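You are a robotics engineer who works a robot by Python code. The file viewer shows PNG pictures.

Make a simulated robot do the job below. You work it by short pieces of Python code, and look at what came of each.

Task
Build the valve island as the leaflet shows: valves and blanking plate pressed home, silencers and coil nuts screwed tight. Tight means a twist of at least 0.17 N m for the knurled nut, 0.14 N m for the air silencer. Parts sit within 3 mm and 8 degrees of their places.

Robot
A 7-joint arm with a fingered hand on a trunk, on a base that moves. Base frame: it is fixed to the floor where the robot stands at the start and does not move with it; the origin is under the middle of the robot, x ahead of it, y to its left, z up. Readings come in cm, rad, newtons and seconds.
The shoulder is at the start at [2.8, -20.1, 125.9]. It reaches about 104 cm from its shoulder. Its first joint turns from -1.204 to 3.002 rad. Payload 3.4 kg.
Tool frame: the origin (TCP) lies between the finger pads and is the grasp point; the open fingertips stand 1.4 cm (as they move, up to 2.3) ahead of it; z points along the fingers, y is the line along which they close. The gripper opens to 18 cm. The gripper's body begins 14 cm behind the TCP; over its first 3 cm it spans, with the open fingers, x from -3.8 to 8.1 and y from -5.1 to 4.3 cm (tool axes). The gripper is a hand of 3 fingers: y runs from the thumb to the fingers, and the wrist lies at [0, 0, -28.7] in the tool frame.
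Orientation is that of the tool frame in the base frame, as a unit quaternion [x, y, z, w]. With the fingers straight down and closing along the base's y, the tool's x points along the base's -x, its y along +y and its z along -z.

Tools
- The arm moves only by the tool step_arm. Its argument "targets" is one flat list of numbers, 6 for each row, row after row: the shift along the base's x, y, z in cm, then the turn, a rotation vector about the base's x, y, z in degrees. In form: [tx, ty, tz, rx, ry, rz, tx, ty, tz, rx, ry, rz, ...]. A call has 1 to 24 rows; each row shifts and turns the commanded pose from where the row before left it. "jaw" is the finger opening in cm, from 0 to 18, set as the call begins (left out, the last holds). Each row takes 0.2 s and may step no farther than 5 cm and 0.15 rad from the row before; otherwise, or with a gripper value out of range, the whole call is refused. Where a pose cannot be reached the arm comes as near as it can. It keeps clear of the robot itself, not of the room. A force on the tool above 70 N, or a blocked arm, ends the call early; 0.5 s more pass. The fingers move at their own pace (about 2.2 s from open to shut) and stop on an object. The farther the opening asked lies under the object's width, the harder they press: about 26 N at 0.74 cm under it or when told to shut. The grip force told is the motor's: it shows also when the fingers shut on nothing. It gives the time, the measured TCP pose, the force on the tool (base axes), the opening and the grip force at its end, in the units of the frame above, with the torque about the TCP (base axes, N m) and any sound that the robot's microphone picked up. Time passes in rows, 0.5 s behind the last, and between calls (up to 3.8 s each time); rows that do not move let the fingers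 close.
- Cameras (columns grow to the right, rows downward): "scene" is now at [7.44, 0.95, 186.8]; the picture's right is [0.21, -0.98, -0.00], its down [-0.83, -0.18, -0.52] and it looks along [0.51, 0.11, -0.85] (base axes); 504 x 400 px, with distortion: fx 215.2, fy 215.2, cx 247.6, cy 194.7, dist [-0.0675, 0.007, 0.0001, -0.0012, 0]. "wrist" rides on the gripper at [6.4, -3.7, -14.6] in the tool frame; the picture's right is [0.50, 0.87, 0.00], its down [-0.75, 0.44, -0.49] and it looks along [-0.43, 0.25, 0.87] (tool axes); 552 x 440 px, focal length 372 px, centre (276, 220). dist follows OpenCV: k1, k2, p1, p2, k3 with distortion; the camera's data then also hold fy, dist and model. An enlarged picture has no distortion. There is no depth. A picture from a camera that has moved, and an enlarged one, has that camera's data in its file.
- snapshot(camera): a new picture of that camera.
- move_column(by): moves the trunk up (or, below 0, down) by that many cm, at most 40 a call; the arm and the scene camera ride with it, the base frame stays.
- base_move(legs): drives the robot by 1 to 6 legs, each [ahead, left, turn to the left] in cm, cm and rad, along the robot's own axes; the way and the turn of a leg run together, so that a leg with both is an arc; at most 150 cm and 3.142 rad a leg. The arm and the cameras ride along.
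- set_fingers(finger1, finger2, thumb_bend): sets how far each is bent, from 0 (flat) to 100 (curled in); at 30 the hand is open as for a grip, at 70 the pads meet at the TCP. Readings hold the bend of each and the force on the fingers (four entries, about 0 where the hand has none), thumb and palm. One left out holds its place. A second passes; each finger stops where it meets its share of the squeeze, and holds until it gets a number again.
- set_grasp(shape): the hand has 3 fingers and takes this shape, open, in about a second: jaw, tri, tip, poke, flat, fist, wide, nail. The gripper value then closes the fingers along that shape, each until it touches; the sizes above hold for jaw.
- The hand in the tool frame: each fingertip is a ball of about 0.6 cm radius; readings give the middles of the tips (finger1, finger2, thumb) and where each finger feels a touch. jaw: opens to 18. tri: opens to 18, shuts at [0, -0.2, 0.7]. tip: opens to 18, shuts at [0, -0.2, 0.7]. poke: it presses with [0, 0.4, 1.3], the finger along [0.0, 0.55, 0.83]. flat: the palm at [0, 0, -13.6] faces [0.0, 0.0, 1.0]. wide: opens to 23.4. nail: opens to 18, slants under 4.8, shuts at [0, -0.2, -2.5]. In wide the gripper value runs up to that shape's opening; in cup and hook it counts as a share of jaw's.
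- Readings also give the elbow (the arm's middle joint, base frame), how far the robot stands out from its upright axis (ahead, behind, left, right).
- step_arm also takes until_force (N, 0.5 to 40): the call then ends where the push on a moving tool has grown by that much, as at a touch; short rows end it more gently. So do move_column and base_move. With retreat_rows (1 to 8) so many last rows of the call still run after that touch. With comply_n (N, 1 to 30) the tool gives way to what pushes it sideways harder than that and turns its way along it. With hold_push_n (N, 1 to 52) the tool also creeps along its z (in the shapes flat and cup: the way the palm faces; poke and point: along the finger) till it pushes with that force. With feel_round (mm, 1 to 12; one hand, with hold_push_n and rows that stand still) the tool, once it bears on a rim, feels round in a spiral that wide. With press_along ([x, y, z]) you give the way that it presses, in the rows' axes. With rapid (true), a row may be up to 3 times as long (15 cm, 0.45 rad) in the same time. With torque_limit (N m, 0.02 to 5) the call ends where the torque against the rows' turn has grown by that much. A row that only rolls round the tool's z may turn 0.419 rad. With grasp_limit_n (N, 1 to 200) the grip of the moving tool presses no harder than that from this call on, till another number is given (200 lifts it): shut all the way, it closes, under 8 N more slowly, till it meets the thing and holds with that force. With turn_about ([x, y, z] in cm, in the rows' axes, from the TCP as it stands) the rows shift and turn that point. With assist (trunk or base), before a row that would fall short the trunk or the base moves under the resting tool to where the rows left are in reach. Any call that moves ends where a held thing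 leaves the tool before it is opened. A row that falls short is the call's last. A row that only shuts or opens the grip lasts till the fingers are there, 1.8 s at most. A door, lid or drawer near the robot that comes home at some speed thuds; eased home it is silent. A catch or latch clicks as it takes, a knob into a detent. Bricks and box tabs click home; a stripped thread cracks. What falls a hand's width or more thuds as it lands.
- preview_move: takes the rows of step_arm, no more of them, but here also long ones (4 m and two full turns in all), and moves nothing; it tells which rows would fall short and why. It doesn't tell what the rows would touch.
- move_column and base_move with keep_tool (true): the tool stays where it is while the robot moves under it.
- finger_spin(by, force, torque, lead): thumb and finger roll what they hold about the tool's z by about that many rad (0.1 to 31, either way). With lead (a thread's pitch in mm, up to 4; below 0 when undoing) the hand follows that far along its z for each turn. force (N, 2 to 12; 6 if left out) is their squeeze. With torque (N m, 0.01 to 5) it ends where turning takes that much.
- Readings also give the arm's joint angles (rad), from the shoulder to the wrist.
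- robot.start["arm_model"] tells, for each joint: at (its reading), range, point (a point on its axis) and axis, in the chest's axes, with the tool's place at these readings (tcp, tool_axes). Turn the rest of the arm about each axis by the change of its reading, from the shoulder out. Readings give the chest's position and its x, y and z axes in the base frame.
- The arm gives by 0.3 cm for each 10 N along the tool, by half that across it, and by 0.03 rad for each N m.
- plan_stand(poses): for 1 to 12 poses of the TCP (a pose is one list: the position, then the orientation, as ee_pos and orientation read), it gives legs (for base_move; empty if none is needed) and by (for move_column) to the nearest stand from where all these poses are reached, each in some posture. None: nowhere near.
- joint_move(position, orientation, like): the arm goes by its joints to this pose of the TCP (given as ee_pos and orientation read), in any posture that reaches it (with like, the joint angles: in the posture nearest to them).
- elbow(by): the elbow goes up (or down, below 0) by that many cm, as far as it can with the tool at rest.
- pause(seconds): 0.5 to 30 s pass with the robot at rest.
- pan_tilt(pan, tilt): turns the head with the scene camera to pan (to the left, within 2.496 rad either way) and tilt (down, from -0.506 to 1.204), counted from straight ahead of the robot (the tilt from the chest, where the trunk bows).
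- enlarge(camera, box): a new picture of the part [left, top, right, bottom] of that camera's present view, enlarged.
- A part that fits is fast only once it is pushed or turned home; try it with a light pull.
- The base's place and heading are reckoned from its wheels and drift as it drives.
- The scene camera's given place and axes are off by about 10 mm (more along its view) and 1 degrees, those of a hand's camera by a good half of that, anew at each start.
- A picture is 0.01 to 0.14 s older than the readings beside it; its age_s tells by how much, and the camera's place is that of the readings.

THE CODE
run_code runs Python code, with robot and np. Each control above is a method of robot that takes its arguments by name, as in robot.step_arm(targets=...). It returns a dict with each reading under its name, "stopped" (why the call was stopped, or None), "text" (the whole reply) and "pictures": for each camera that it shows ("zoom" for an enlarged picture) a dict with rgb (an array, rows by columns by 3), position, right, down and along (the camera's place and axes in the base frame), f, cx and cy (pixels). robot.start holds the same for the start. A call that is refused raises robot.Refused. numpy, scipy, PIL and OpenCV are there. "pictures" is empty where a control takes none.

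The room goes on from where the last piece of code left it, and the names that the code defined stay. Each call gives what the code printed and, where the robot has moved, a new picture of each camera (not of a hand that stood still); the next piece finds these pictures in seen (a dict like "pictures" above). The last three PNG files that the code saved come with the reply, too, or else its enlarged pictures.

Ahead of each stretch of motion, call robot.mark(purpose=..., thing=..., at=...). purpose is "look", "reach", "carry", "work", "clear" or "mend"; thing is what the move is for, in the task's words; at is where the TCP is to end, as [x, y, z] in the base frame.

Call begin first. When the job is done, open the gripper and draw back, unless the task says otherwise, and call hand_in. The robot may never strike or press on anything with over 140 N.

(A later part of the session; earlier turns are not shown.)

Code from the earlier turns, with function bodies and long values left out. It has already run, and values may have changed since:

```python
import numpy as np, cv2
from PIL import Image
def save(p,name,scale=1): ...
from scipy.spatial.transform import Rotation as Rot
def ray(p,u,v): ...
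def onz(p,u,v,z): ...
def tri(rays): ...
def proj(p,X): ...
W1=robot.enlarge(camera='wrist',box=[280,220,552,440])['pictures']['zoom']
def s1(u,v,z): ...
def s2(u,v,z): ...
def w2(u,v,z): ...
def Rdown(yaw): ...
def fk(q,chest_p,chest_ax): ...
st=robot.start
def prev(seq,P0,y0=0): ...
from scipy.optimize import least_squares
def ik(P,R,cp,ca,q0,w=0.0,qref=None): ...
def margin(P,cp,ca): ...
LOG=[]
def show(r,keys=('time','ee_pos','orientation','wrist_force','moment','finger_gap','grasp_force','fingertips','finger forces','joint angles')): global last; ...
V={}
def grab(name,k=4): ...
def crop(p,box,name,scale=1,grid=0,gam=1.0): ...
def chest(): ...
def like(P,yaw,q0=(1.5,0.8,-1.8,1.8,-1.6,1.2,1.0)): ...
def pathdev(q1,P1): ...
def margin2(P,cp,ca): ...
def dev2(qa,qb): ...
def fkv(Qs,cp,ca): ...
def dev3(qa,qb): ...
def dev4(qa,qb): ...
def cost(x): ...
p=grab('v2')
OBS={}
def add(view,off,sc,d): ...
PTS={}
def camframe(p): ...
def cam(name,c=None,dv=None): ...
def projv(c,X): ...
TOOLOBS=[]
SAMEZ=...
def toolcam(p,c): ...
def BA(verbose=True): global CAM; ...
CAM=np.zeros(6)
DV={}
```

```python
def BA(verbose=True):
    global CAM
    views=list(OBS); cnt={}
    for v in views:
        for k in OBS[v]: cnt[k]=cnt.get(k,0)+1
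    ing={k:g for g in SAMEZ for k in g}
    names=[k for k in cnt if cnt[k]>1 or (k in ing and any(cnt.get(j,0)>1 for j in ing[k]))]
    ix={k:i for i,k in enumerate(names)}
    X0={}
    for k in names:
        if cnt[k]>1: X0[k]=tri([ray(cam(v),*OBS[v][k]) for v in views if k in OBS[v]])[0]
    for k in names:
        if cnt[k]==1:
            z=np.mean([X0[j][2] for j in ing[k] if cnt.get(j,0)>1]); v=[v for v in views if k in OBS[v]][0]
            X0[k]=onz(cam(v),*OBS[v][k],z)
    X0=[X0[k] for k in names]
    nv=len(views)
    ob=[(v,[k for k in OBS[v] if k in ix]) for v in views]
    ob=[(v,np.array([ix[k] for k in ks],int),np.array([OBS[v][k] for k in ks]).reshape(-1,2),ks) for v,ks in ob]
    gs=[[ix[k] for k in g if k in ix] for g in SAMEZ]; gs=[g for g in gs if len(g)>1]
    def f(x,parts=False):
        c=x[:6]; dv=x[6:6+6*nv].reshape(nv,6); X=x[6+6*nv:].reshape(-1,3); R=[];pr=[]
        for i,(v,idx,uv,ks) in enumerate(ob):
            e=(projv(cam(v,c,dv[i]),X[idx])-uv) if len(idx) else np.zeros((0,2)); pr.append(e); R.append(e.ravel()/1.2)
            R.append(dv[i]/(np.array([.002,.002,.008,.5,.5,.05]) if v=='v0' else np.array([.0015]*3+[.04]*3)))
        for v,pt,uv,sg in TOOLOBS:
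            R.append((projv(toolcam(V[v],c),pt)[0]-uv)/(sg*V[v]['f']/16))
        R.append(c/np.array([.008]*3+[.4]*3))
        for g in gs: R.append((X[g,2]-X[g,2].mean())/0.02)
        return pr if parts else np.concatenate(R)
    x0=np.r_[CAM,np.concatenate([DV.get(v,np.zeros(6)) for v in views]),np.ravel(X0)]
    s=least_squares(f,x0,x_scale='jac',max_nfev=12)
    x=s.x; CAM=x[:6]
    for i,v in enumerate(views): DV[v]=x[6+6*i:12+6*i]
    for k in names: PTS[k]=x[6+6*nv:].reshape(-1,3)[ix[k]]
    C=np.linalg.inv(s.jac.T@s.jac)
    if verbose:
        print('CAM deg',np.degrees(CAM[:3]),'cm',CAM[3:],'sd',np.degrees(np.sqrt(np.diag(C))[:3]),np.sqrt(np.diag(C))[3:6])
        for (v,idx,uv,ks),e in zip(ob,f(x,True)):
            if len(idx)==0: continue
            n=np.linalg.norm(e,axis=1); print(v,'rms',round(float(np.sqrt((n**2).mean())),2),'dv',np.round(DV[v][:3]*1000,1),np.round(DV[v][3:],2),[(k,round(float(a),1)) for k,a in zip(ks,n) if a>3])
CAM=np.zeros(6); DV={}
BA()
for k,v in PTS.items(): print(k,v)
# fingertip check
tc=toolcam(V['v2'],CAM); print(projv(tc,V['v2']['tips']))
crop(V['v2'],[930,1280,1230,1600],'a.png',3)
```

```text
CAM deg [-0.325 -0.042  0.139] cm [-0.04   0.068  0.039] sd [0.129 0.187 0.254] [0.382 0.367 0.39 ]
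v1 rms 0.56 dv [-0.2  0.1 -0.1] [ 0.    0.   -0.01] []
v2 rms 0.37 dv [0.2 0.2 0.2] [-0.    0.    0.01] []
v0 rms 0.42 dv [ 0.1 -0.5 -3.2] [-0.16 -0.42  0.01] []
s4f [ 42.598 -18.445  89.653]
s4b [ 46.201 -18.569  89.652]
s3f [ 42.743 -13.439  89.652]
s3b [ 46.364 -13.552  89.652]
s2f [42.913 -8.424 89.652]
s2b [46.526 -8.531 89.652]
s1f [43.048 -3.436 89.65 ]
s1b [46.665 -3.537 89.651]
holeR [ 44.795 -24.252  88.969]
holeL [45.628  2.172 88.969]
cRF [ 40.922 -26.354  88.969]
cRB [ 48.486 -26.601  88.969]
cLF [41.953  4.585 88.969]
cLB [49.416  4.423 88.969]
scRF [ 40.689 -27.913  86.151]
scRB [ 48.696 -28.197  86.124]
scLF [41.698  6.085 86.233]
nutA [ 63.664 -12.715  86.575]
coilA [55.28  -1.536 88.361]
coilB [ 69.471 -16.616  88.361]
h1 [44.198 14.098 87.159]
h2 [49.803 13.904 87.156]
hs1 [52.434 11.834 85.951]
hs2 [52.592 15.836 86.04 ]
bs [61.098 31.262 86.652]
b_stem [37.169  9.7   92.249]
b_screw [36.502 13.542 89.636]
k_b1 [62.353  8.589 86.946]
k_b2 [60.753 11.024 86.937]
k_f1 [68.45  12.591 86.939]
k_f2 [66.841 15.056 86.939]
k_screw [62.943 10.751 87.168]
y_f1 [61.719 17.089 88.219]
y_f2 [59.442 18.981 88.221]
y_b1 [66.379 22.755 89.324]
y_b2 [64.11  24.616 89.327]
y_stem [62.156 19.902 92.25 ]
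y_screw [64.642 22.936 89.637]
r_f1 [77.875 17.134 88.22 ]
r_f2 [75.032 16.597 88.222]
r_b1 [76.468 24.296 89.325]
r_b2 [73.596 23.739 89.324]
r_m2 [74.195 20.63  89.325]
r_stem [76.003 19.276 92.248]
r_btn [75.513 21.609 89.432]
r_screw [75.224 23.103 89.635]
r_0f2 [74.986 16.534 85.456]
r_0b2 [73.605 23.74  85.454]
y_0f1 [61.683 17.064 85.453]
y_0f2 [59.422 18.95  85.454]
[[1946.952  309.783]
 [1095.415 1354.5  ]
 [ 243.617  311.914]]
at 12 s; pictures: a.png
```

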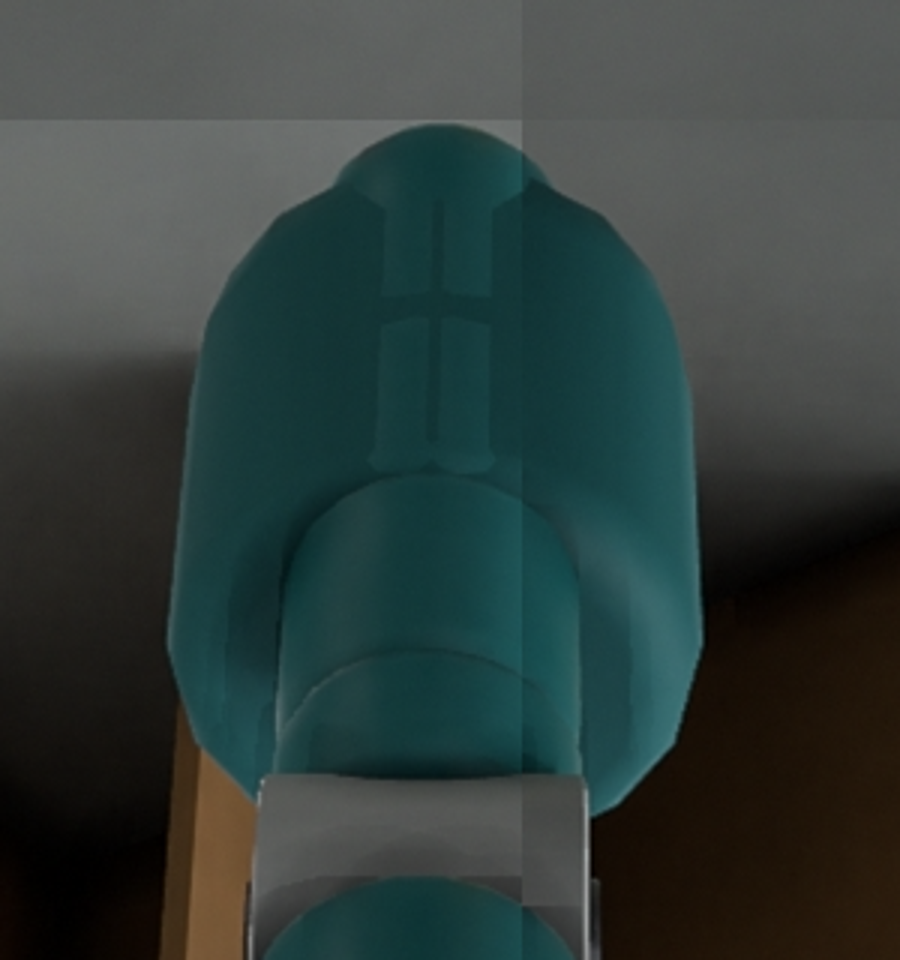

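```python
TOOLOBS.append(('v2',V['v2']['tips'][1],np.array([1077.7,1361.7]),0.03))
BA()
CMD=dict(P=np.array([64,12,104.]),R=Rdown(34))
def rows_to(P,R=None,maxstep=4.0,maxrot=0.12,n=None,P0=None,R0=None):
    P0=CMD['P'] if P0 is None else P0; R0=CMD['R'] if R0 is None else R0
    R=R0 if R is None else R
    d=np.array(P,float)-P0; rv=(R*R0.inv()).as_rotvec()
    if n is None: n=max(1,int(np.ceil(max(np.linalg.norm(d)/maxstep,np.linalg.norm(rv)/maxrot))))
    return np.tile(np.r_[d/n,np.degrees(rv)/n],(n,1))
def brief(r):
    global last
    last=r; LOG.append(r)
    Rm=Rot.from_quat(r['orientation']).as_matrix()
    yaw=np.degrees(np.arctan2(-Rm[1,0],-Rm[0,0]))
    print('t',r['time'],'pos',r['ee_pos'],'yaw %.1f'%yaw,'tilt',np.round(np.degrees(Rm[:2,2]),2),'F',r['wrist_force'],'M',r['moment'],'gap',r['finger_gap'],'grip',r['grasp_force'])
    print('   tips',r['fingertips'],'ff',r['finger forces'],'q',r['joint angles'])
    std=('time','ee_pos','orientation','wrist_force','moment','finger_gap','grasp_force','shape','bend','finger forces','fingertips','joint angles','elbow','trunk travel','robot x','stands out','chest','head pan')
    for l in r['text'].split('\n'):
        if not l.startswith(std): print('   >>',l)
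def run(rows,**kw):
    rows=np.array(rows,float).reshape(-1,6)
    r=robot.step_arm(targets=[float(x) for x in rows.ravel()],**kw)
    for w in rows:
        CMD['P']=CMD['P']+w[:3]; CMD['R']=Rot.from_rotvec(np.radians(w[3:]))*CMD['R']
    brief(r)
    if r['stopped'] or 'hold_push_n' in kw:
        CMD['P']=np.array(r['ee_pos'],float)
        print('   stopped:',r['stopped'])
    return r
kc=np.mean([PTS[k] for k in ('k_b1','k_b2','k_f1','k_f2')],0); print(kc)
robot.mark(purpose='reach',thing='blanking plate',at=[kc[0],kc[1],93])
r=run(np.vstack([rows_to([kc[0],kc[1],93],Rdown(33.4),n=8)]),jaw=6)
```

```text
CAM deg [-0.295 -0.046  0.166] cm [0.218 0.003 0.115] sd [0.122 0.177 0.23 ] [0.084 0.128 0.351]
v1 rms 0.57 dv [-0.4  0.  -0.2] [ 0.    0.   -0.01] []
v2 rms 0.37 dv [0.2 0.2 0.1] [-0.    0.    0.01] []
v0 rms 0.42 dv [ 0.2 -0.6 -3.1] [-0.16 -0.39  0.01] []
[64.337 11.881 86.926]
t 14.0 pos [64.32, 11.86, 93.12] yaw 33.7 tilt [-0.08 -0.14] F [0.3, 0.0, 0.1] M [-0.02, -0.02, 0.0] gap 4.9 grip 0.1
   tips [[2.45, 1.38, 0.59], [-2.43, 1.36, 0.55], [0.03, -3.04, 0.62]] ff [0.1, 0.0, 0.0, 0.0, 0.0, 0.1] q [1.698, 0.883, -1.813, 1.651, -1.525, 1.405, 1.93]
   >> joints allow a turn about the tool's z of: [1.047, -4.887]
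at 14 s; pictures: scene, wrist
```

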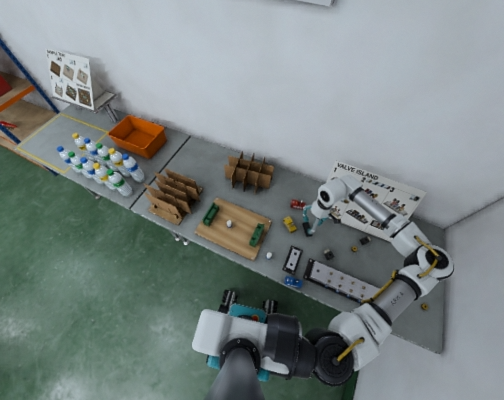

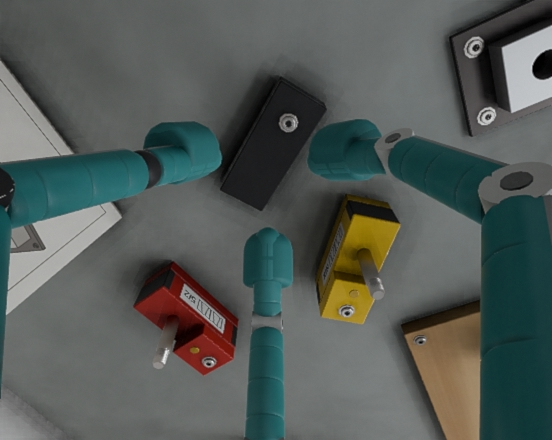

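```python
r=robot.snapshot(camera='wrist'); print(r['text'], r.keys())
p=grab('v3')
crop(p,[500,250,1750,1350],'a.png',1,gam=0.7)
z=robot.enlarge(camera='scene',box=[285,185,355,245]); save(z['pictures']['zoom'],'b.png',2.2)
crop(p,[480,900,1800,1560],'c.png',1,gam=0.7)
print(projv(toolcam(p,CAM),p['tips']))
```

```text
taken dict_keys(['stopped', 'text', 'taken', 'pictures'])
[[1305.597  665.416]
 [1078.445  997.697]
 [ 830.439  655.412]]
at 14 s; pictures: a.png, b.png, c.png
```

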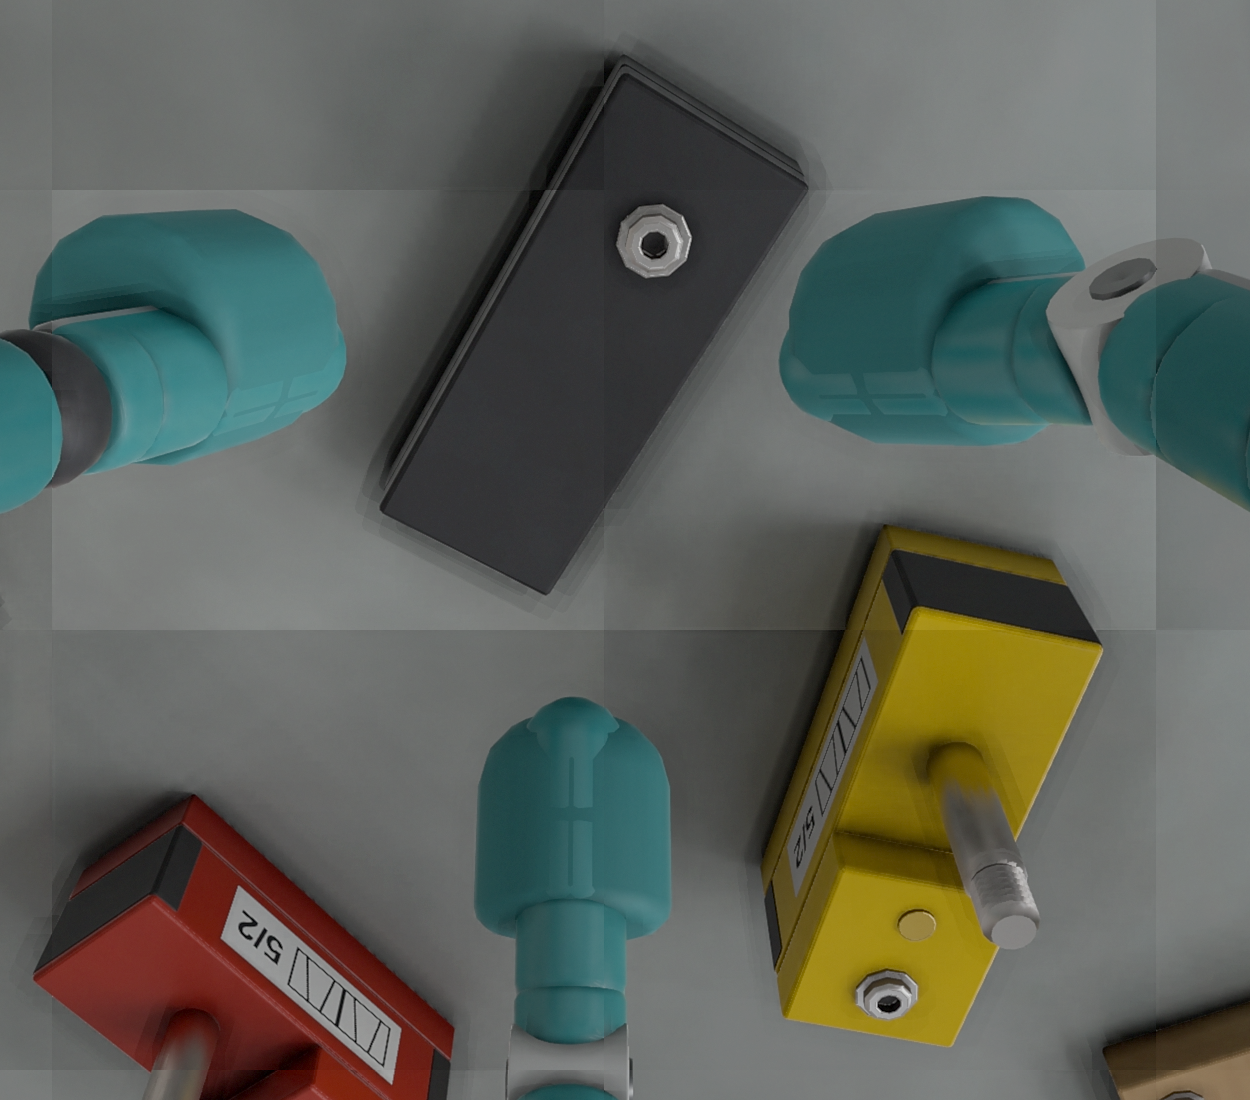

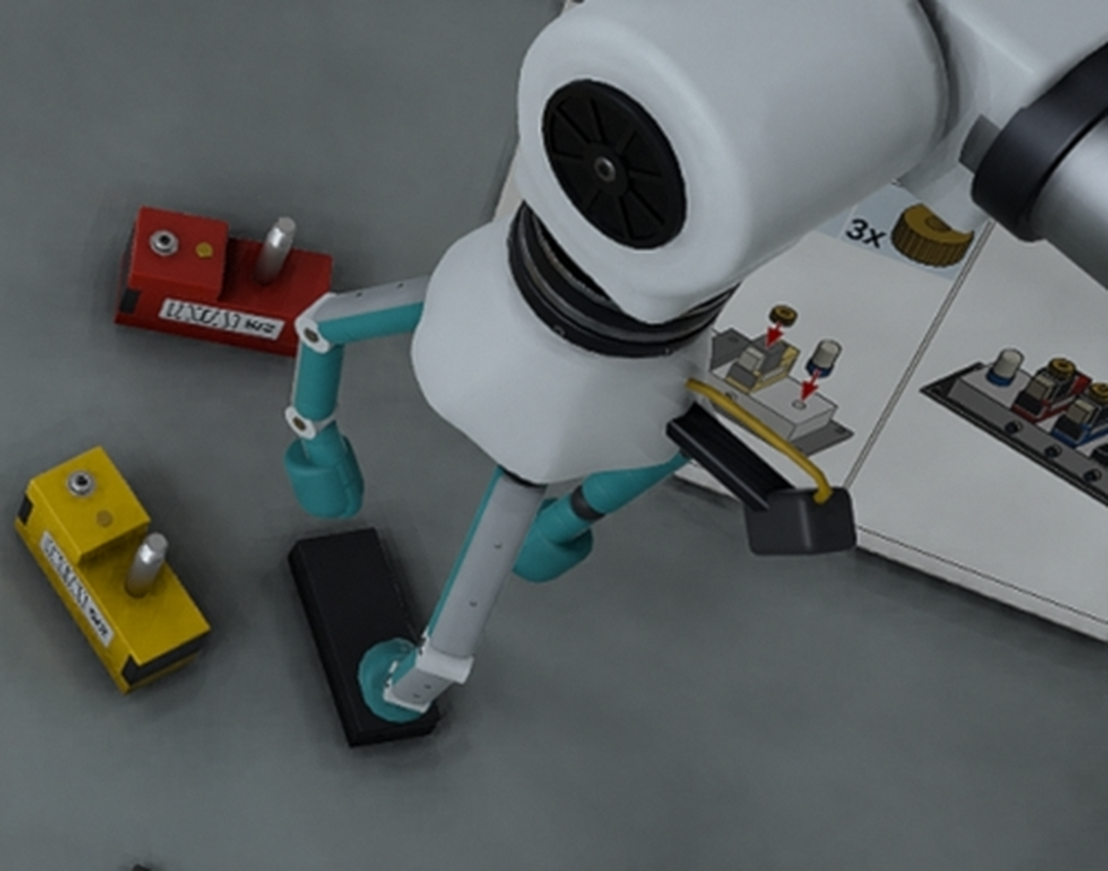

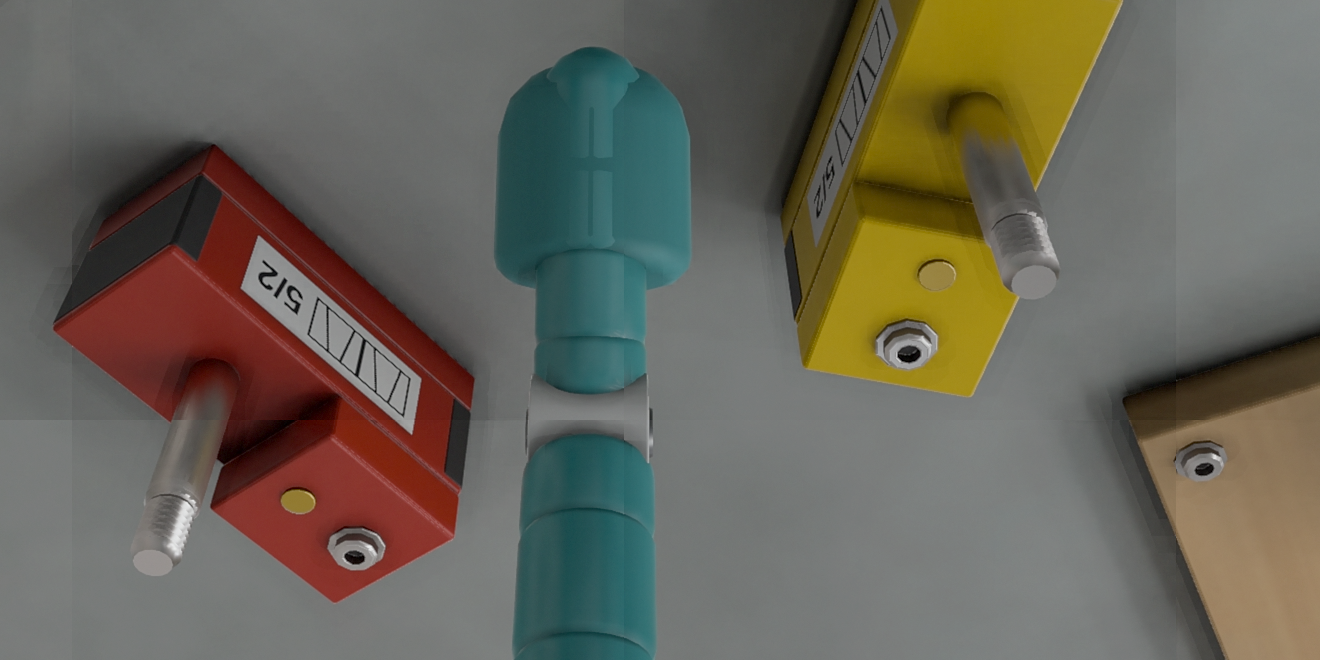

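```python
r=robot.pause(seconds=0.5); brief(r); print(r['bend'])
p=grab('v3')
print(projv(toolcam(p,CAM),p['tips']))
def tiles(p,cs,name,half=90,sc=3,gam=0.7,marks=None):
    ims=[]
    for (u,v) in cs:
        im=Image.fromarray(p['rgb']).crop((int(u)-half,int(v)-half,int(u)+half,int(v)+half))
        a=(255*(np.asarray(im)/255.)**gam).astype(np.uint8)
        ims.append(cv2.resize(a,None,fx=sc,fy=sc,interpolation=cv2.INTER_CUBIC))
    Image.fromarray(np.hstack(ims)).save(name)
tiles(p,[(790,600),(1075,1000),(1335,610)],'a.png',half=80,sc=3)
```

```text
t 14.6 pos [64.31, 11.87, 93.1] yaw 33.4 tilt [-0.15 -0.29] F [-0.2, 0.5, 0.5] M [-0.03, 0.02, -0.01] gap 5.94 grip 0.0
   tips [[3.15, 1.84, 0.73], [-3.06, 1.79, 0.73], [-0.05, -3.62, 0.7]] ff [0.1, 0.0, 0.0, 0.1, 0.0, 0.0] q [1.698, 0.883, -1.813, 1.651, -1.525, 1.405, 1.934]
   >> mean force: [0.21, -0.12, -0.2]
[57.0, 57.0, 57.0]
[[1378.296  627.698]
 [1083.679 1039.593]
 [ 779.702  632.014]]
at 15 s; pictures: scene, wrist, a.png
```

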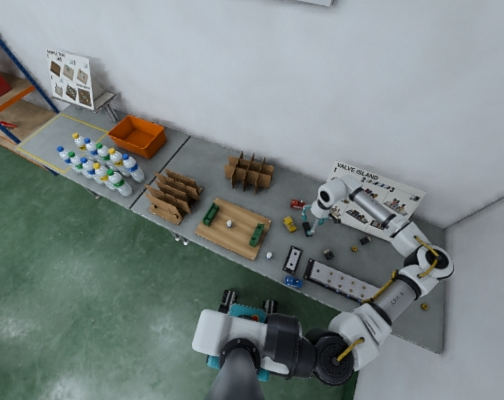

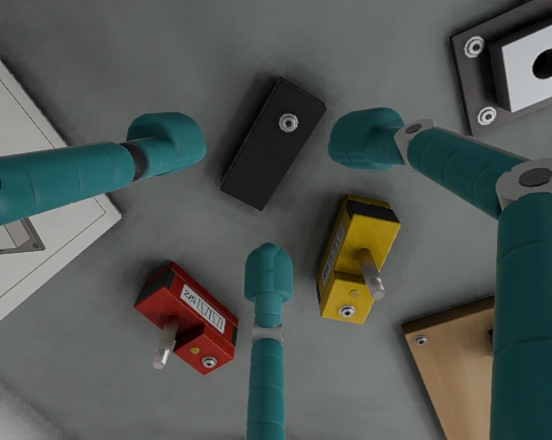

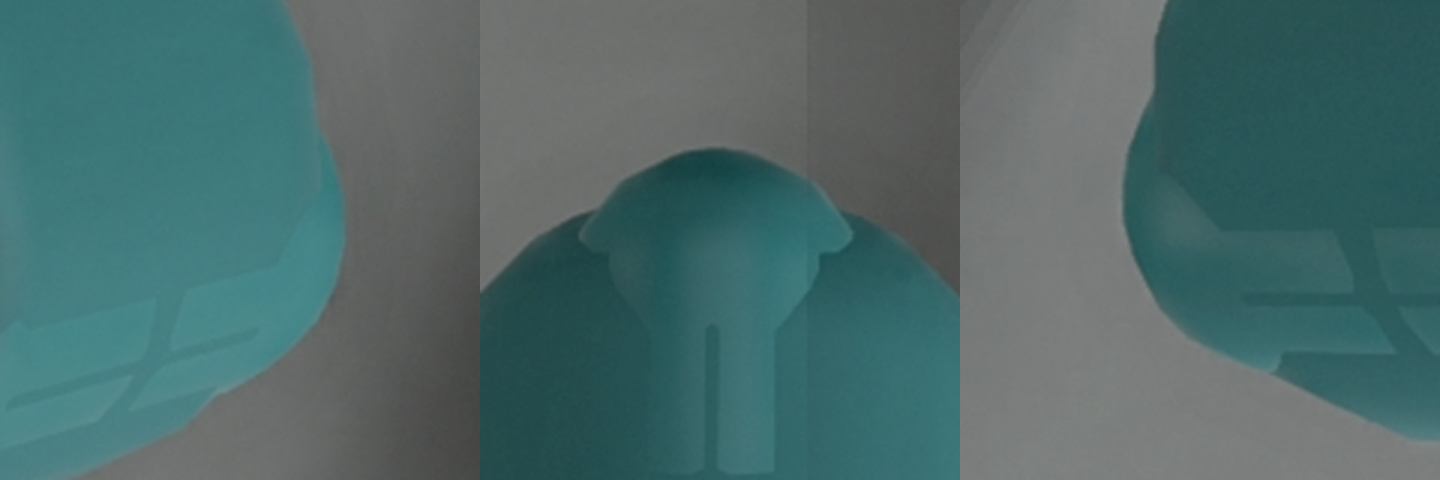

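```python
TOOLOBS[:]=[('v2',np.array([-8.31,4.75,0.68]),np.array([1077.7,1361.7]),0.05),
 ('v3',np.array([3.118,1.8,0.72]),np.array([1364,597.]),0.04),('v3',np.array([-3.118,1.8,0.72]),np.array([1073.3,1018.]),0.04),('v3',np.array([0,-3.6,0.72]),np.array([770,595.]),0.04)]
add('v3',(500,250),1,dict(k_b1=(624,73),k_b2=(808,188),k_f1=(380,508),k_f2=(548,596),k_screw=(654,243),y_f1=(914,606),y_f2=(1103,646),y_b1=(784,1015),y_b2=(952,1047),y_stem=(1014,931),y_screw=(888,1002),y_0f1=(885,525),y_0f2=(1055,561)))
add('v3',(480,900),1,dict(r_f1=(53,327),r_f2=(172,245),r_b1=(335,603),r_b2=(454,534),r_m2=(333,433),r_stem=(153,562),r_btn=(298,501),r_screw=(354,556),r_0f2=(213,144),r_0b2=(474,378),bs=(1204,467)))
BA()
for k in PTS:
    if k[:2] in('k_','y_','r_'): print(k,PTS[k])
for v,pt,uv,sg in TOOLOBS: print(projv(toolcam(V[v],CAM),pt)-uv)
crop(p,[0,300,2208,1500],'a.png',0.7,gam=0.7)
z=robot.enlarge(camera='scene',box=[297,203,333,232]); save(z['pictures']['zoom'],'b.png',2)
```

```text
CAM deg [-0.129 -0.03   0.003] cm [0.319 0.334 0.384] sd [0.098 0.115 0.15 ] [0.042 0.038 0.089]
v1 rms 0.68 dv [-0.4  0.2 -0.2] [-0.01 -0.   -0.01] []
v2 rms 0.71 dv [-1.2  0.8 -0.2] [-0.   -0.04 -0.05] []
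v0 rms 0.47 dv [ 1.3 -1.1 -2.9] [-0.14 -0.42  0.02] []
v3 rms 0.65 dv [ 1.2 -1.1  0.9] [0.02 0.04 0.05] []
k_b1 [62.162  8.947 86.756]
k_b2 [60.567 11.387 86.747]
k_f1 [68.236 12.938 86.747]
k_f2 [66.638 15.406 86.748]
k_screw [62.749 11.091 86.978]
y_f1 [61.522 17.413 87.989]
y_f2 [59.229 19.306 87.995]
y_b1 [66.156 23.112 89.016]
y_b2 [63.897 24.994 89.024]
y_stem [61.951 20.269 91.999]
y_screw [64.435 23.295 89.333]
r_f1 [77.658 17.5   87.993]
r_f2 [74.801 16.938 87.992]
r_b1 [76.249 24.692 89.02 ]
r_b2 [73.37  24.095 89.014]
r_m2 [73.982 20.992 89.015]
r_stem [75.766 19.647 91.99 ]
r_btn [75.28  21.971 89.174]
r_screw [75.017 23.474 89.331]
r_0f2 [74.757 16.882 85.218]
r_0b2 [73.332 24.045 85.215]
y_0f1 [61.493 17.402 85.216]
y_0f2 [59.211 19.277 85.219]
[[ -4.982 -12.329]]
[[4.758 0.895]]
[[-0.738  5.429]]
[[-1.109  0.781]]
at 15 s; pictures: a.png, b.png
```

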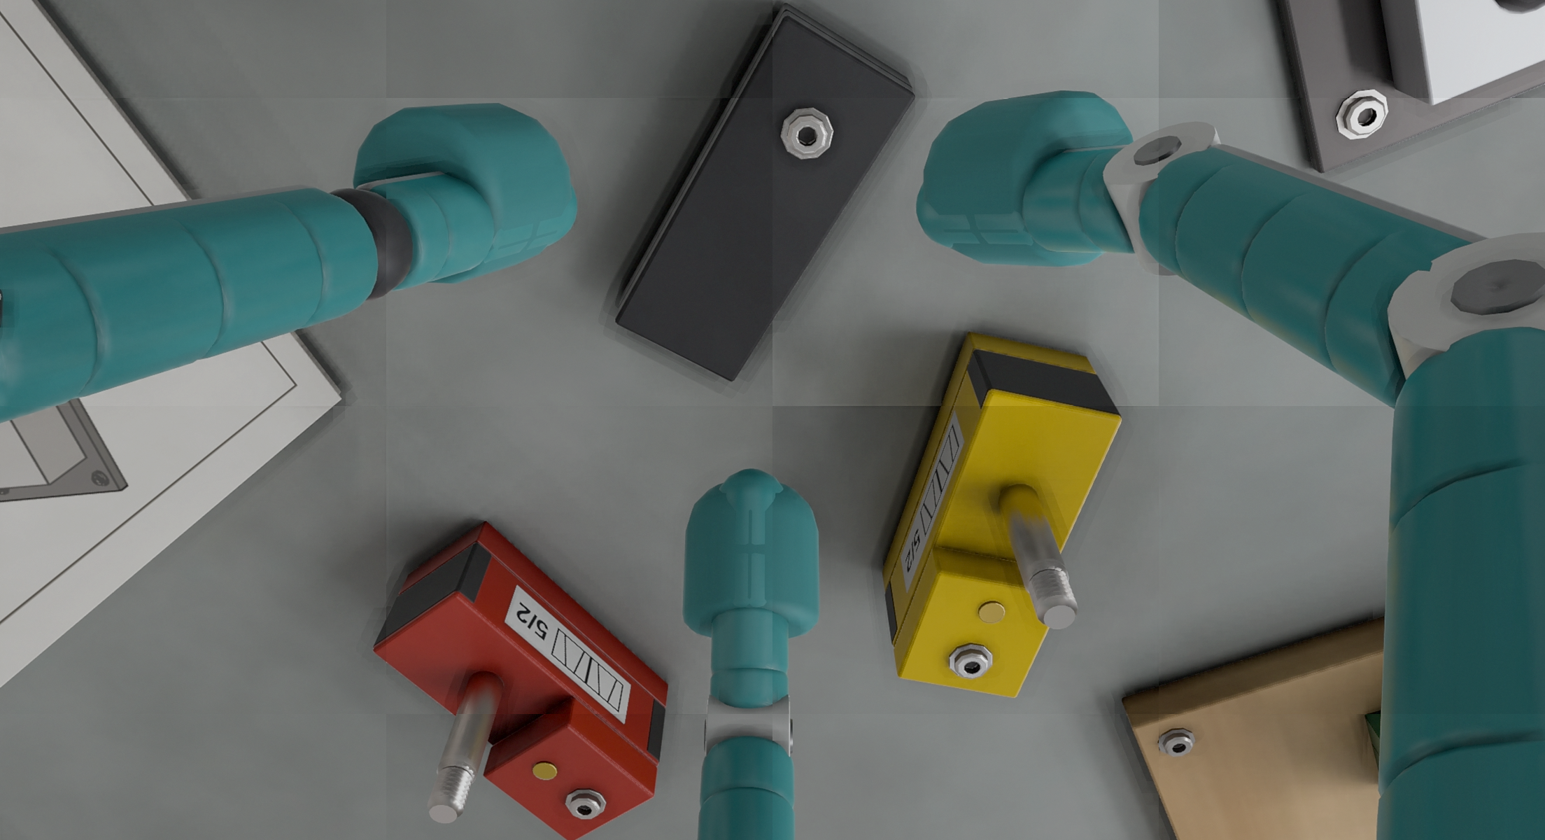

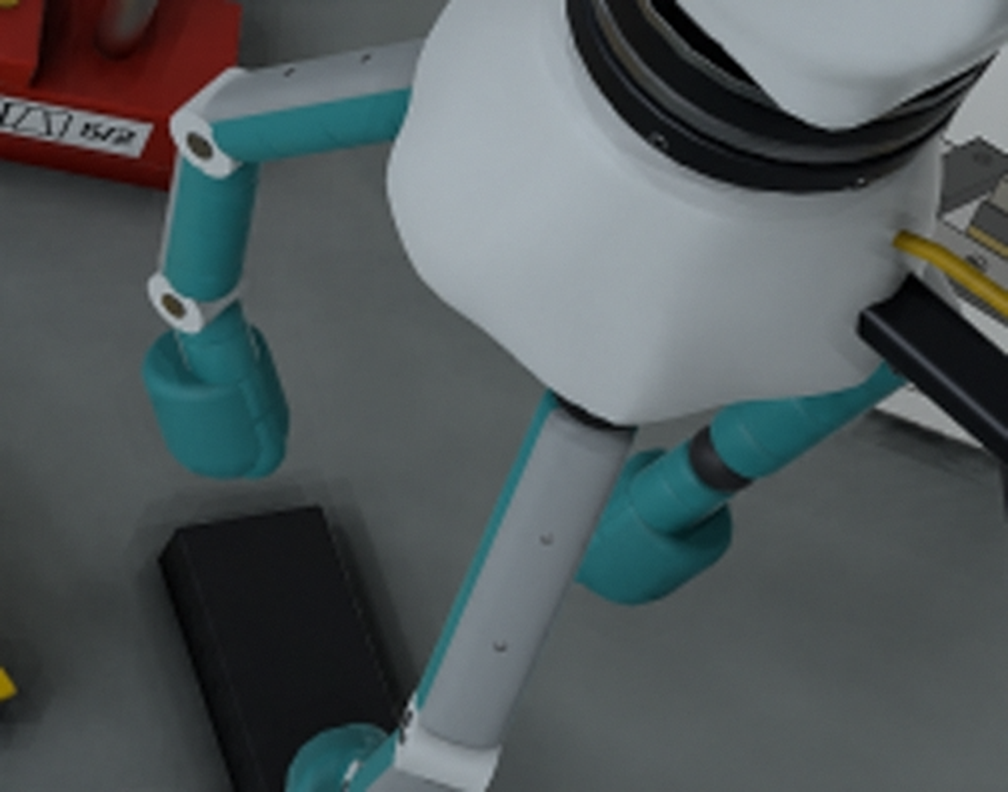

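```python
tc=toolcam(V['v3'],CAM)
e_r=np.array([np.cos(np.pi/6),np.sin(np.pi/6),0]); e_t=np.array([np.sin(np.pi/6),-np.cos(np.pi/6),0])
for nm,(u,v),w in [('dip',(1157,150),0.82),('pip',(1497,287),1.0)]:
    o,d=ray(tc,u/0.7,300+v/0.7); s=(w-o@e_t)/(d@e_t); X=o+s*d; print(nm,X@e_r,X[2])
a=V['v3']['rgb'].astype(int); teal=((a[...,1]-a[...,0])>12)&((a[...,2]-a[...,0])>10)
teal=cv2.morphologyEx(teal.astype(np.uint8),cv2.MORPH_CLOSE,np.ones((7,7)))>0
rho=np.arange(2.5,8,0.05); tau=np.arange(-2,2.01,0.05); zz=np.arange(-3.5,2,0.05)
G=np.stack(np.meshgrid(rho,tau,zz,indexing='ij'),-1); occ=np.ones(G.shape[:3],bool)
for ang in (30,150,270):
    c_,s_=np.cos(np.radians(ang)),np.sin(np.radians(ang))
    X=np.stack([G[...,0]*c_-G[...,1]*s_,G[...,0]*s_+G[...,1]*c_,G[...,2]],-1).reshape(-1,3)
    uv=projv(tc,X).astype(int); uv[:,0]=np.clip(uv[:,0],0,2207); uv[:,1]=np.clip(uv[:,1],0,1759)
    occ&=teal[uv[:,1],uv[:,0]].reshape(occ.shape)
for z in np.arange(1.5,-3.1,-0.4):
    k=np.argmin(abs(zz-z)); o_=occ[:,:,k]
    if o_.any(): print(round(z,1),'rho',rho[o_.any(1)].min().round(2),rho[o_.any(1)].max().round(2),'tau',tau[o_.any(0)].min().round(2),tau[o_.any(0)].max().round(2))
ims=[cv2.resize(occ[:,:,np.argmin(abs(zz-z))].astype(np.uint8)*255,None,fx=3,fy=3,interpolation=0) for z in (0.9,0.4,-0.1,-0.6,-1.1)]
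Image.fromarray(np.hstack(ims)).save('a.png')
```

```text
dip 5.852422110014102 -2.6351504725159067
pip 6.588844439701216 -7.726241697126165
1.5 rho 3.35 6.1 tau -1.0 0.9
1.1 rho 3.1 6.15 tau -1.1 1.05
0.7 rho 3.05 6.1 tau -1.2 1.15
0.3 rho 3.1 6.1 tau -1.2 1.15
-0.1 rho 3.15 6.0 tau -1.2 1.15
-0.5 rho 3.25 5.9 tau -1.15 1.1
-0.9 rho 3.4 5.95 tau -1.15 0.95
-1.3 rho 3.5 5.9 tau -1.0 0.7
-1.7 rho 3.7 5.65 tau -0.7 0.6
-2.1 rho 3.9 6.35 tau -0.65 0.5
-2.5 rho 4.15 6.55 tau -0.6 0.25
-2.9 rho 4.45 6.65 tau -0.7 0.45
at 15 s; pictures: a.png
```

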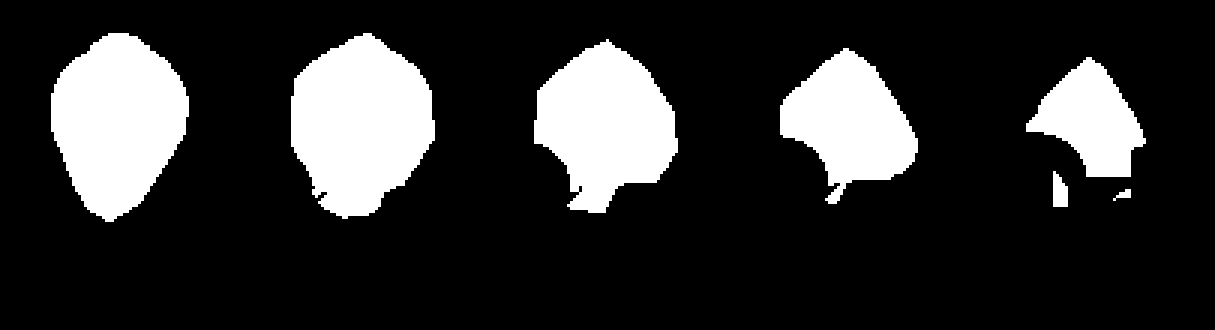

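```python
def axes(yaw): 
    M=Rdown(yaw).as_matrix(); return M[:,0],M[:,1]
kc=np.mean([PTS[k] for k in ('k_b1','k_b2','k_f1','k_f2')],0)
d=(PTS['k_b1']+PTS['k_b2']-PTS['k_f1']-PTS['k_f2'])/2; kyaw=np.degrees(np.arctan2(d[1],d[0]))%360-180; print(kc,kyaw,np.linalg.norm(d))
xt,yt=axes(kyaw); G=kc+0.82*yt; G[2]=86.85
robot.mark(purpose='reach',thing='blanking plate',at=list(G))
rows=np.vstack([rows_to([G[0],G[1],89.5],Rdown(kyaw),n=2),rows_to(G,n=3,P0=np.array([G[0],G[1],89.5]),R0=Rdown(kyaw))])
r=run(rows,until_force=5)
if not r['stopped']:
    r=run(np.zeros((3,6)),jaw=0,grasp_limit_n=18)
p=grab('v4'); crop(p,[450,250,1750,1300],'a.png',1,gam=0.7)
```

```text
[64.401 12.169 86.75 ] 33.40886469888409 7.27418657982484
t 17.6 pos [63.91, 12.96, 86.96] yaw 33.2 tilt [-0.19 -0.18] F [1.3, 0.2, -0.7] M [0.02, 0.0, 0.01] gap 5.95 grip 0.0
   tips [[3.15, 1.84, 0.73], [-3.06, 1.79, 0.73], [-0.05, -3.62, 0.7]] ff [0.0, 0.0, 0.1, 0.0, 0.0, 0.1] q [1.6, 0.846, -1.834, 1.625, -1.588, 1.314, 1.965]
   >> joints allow a turn about the tool's z of: [1.047, -4.887]
t 19.5 pos [63.91, 12.92, 86.91] yaw 33.2 tilt [-0.19 -0.18] F [-0.3, 0.1, 0.2] M [0.0, 0.02, 0.01] gap 3.2 grip 17.7
   tips [[0.48, 1.11, 0.22], [-0.46, 1.03, 0.31], [-0.01, -2.58, 0.72]] ff [12.0, 12.3, 0.1, 0.1, 20.4, 0.0] q [1.6, 0.846, -1.834, 1.625, -1.588, 1.312, 1.963]
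   >> mean force: [0.05, -0.14, 0.14]
   >> touch: [[0.44, 0.79, 0.61], [-0.46, 0.84, 0.53], [0.0, -2.21, 0.69]]
   >> joints allow a turn about the tool's z of: [1.047, -4.887]
at 19 s; pictures: scene, wrist, a.png
```

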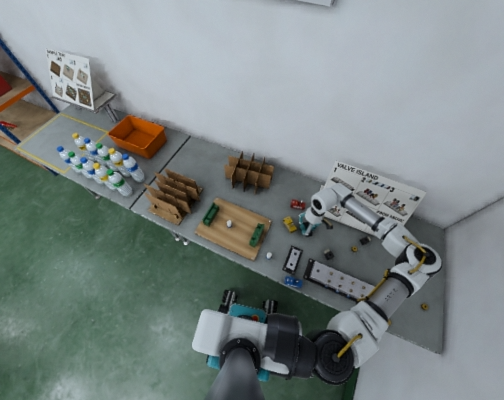

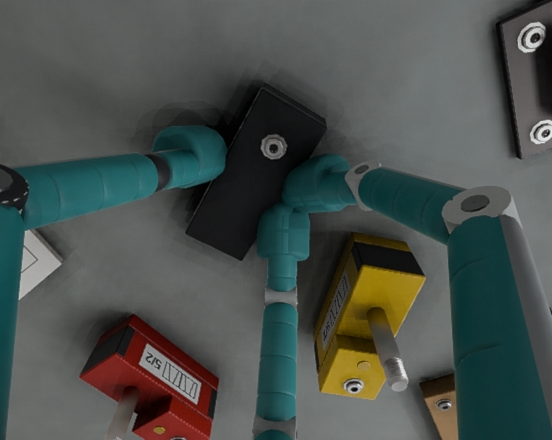

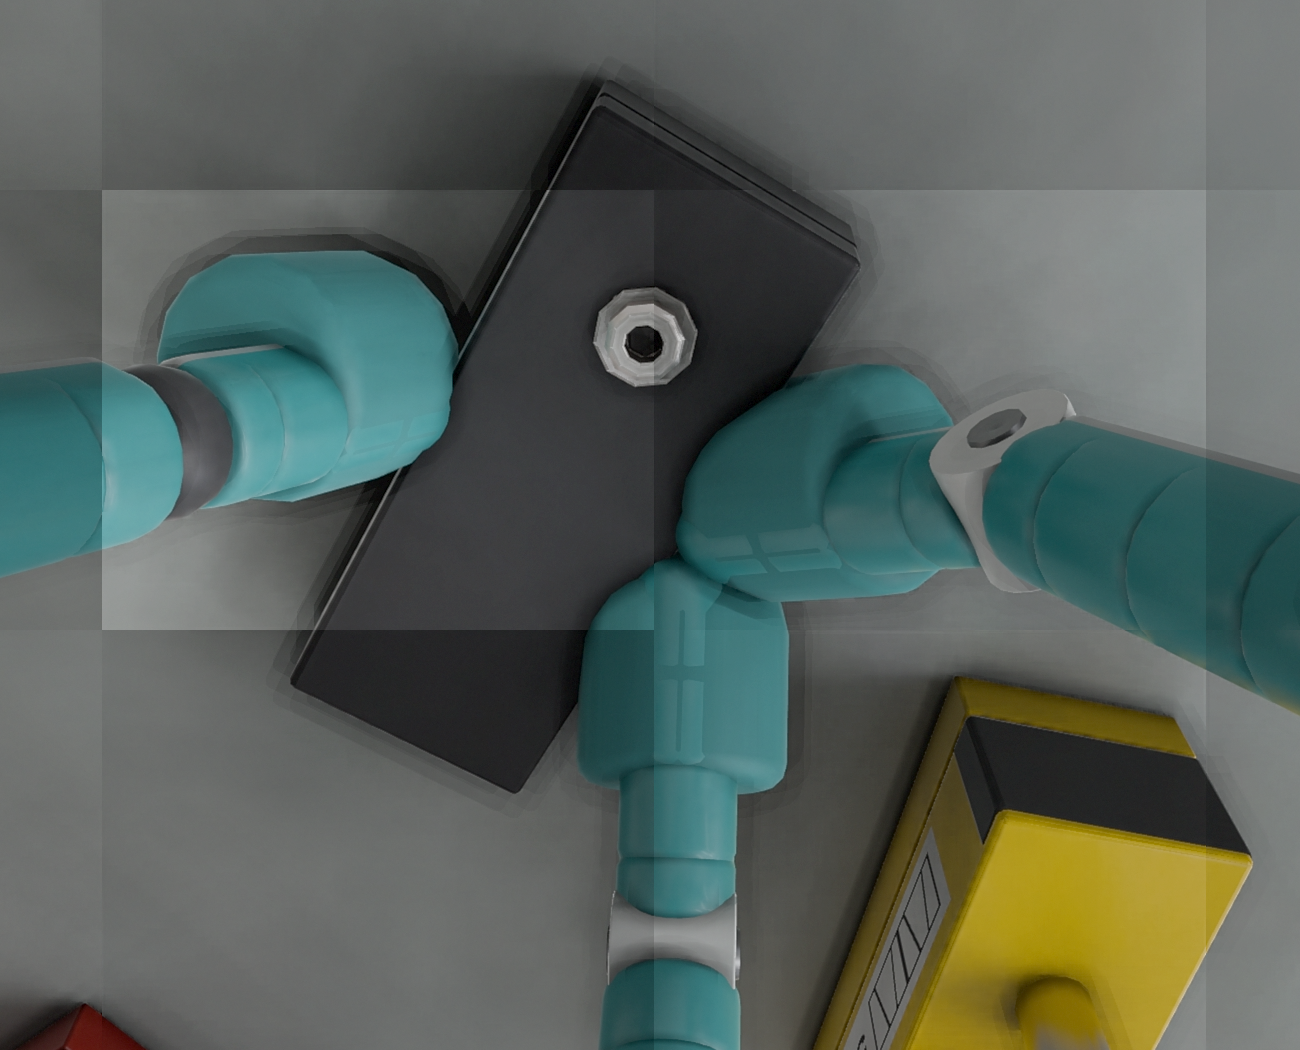

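```python
def smooth_path(pts,Rs=None,step=3.0,rot=0.12,rot_range=(0.0,1.0),yaw=None,nmin=0):
    # Bezier from the commanded pose through control points; yaw (deg, relative) spread over rot_range
    C=np.vstack([CMD['P']]+[np.array(p_,float) for p_ in pts])
    s=np.linspace(0,1,400)[:,None]; B=[np.tile(c,(400,1)) for c in C]
    while len(B)>1: B=[(1-s)*a+s*b for a,b in zip(B[:-1],B[1:])]
    B=B[0]; L=np.r_[0,np.cumsum(np.linalg.norm(np.diff(B,axis=0),axis=1))]; u=L/max(L[-1],1e-9)
    dy=0 if yaw is None else yaw
    w=np.clip((u-rot_range[0])/(rot_range[1]-rot_range[0]),0,1)*dy
    cst=np.r_[0,np.cumsum(np.maximum(np.diff(L)/step,np.abs(np.radians(np.diff(w)))/rot))]
    n=max(nmin,int(np.ceil(cst[-1]))); g=np.linspace(0,cst[-1],n+1)
    Pn=np.stack([np.interp(g,cst,B[:,i]) for i in range(3)],1); wn=np.interp(g,cst,w)
    return np.c_[np.diff(Pn,axis=0),np.zeros((n,2)),np.diff(wn)]
def cyaw():
    M=CMD['R'].as_matrix(); return np.degrees(np.arctan2(-M[1,0],-M[0,0]))
def mani():
    F=np.array([PTS['s%df'%i] for i in (1,2,3,4)]); Bk=np.array([PTS['s%db'%i] for i in (1,2,3,4)])
    m=(F+Bk)/2; ey=(m[0]-m[3])*3+(m[1]-m[2]); ey[2]=0; ey/=np.linalg.norm(ey); ex=np.array([ey[1],-ey[0],0])
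    c=np.mean([PTS[k] for k in ('cRF','cRB','cLF','cLB')],0)
    return m,ex,ey,c
m,ex,ey,mc=mani(); print(m,ex,np.degrees(np.arctan2(ex[1],ex[0])),mc,[(PTS[k]-m.mean(0))@np.c_[ex,ey] for k in ('s1f','s1b','holeL','holeR','cRF','cRB','cLF','cLB')])
myaw=np.degrees(np.arctan2(ex[1],ex[0]))
S3=m[2]+0.6*ex; xt,yt=axes(180+myaw); H=S3+0.75*yt; H[2]=94
rows=smooth_path([[63.9,12.9,98],[H[0]+4,H[1]+6,99],H],yaw=180+myaw-cyaw(),rot=0.145,rot_range=(0.1,0.97)); print(len(rows))
print(robot.preview_move(targets=[float(x) for x in rows.ravel()])['text'])
robot.mark(purpose='carry',thing='blanking plate',at=list(H))
r=run(rows)
p=grab('v5'); crop(p,[0,0,2208,1760],'a.png',0.7,gam=0.7)
```

```text
[[ 44.762  -3.11   89.5  ]
 [ 44.639  -8.083  89.501]
 [ 44.488 -13.088  89.501]
 [ 44.349 -18.09   89.502]] [ 1.    -0.028  0.   ] -1.5953291332075858 [ 45.113 -10.611  88.837] [array([-1.81 ,  7.483]), array([1.798, 7.487]), array([ 0.584, 13.126]), array([  0.563, -13.226]), array([ -3.238, -15.441]), array([  4.317, -15.46 ]), array([-3.149, 15.42 ]), array([ 4.285, 15.471])]
20
every row is in reach
fingertips at the last pose, as now bent (base frame): [[45.5, -14.9, 93.7], [44.5, -14.9, 93.7], [45.1, -11.2, 93.3]]
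t 24.1 pos [45.3, -13.74, 93.95] yaw 178.5 tilt [-0.35 -0.22] F [-0.7, 0.9, 0.3] M [0.01, 0.01, 0.0] gap 3.27 grip 17.3
   tips [[0.37, 1.17, 0.32], [-0.37, 1.17, 0.31], [0.05, -2.67, 0.64]] ff [16.0, 16.1, 0.1, 0.1, 19.7, 0.0] q [1.677, 1.805, -1.677, 2.155, -1.609, 1.555, -1.0]
   >> touch: [[0.37, 0.95, 0.54], [-0.32, 0.93, 0.38], [-0.02, -2.27, 0.61]]
   >> joints allow a turn about the tool's z of: [4.014, -1.92]
at 24 s; pictures: scene, wrist, a.png
```

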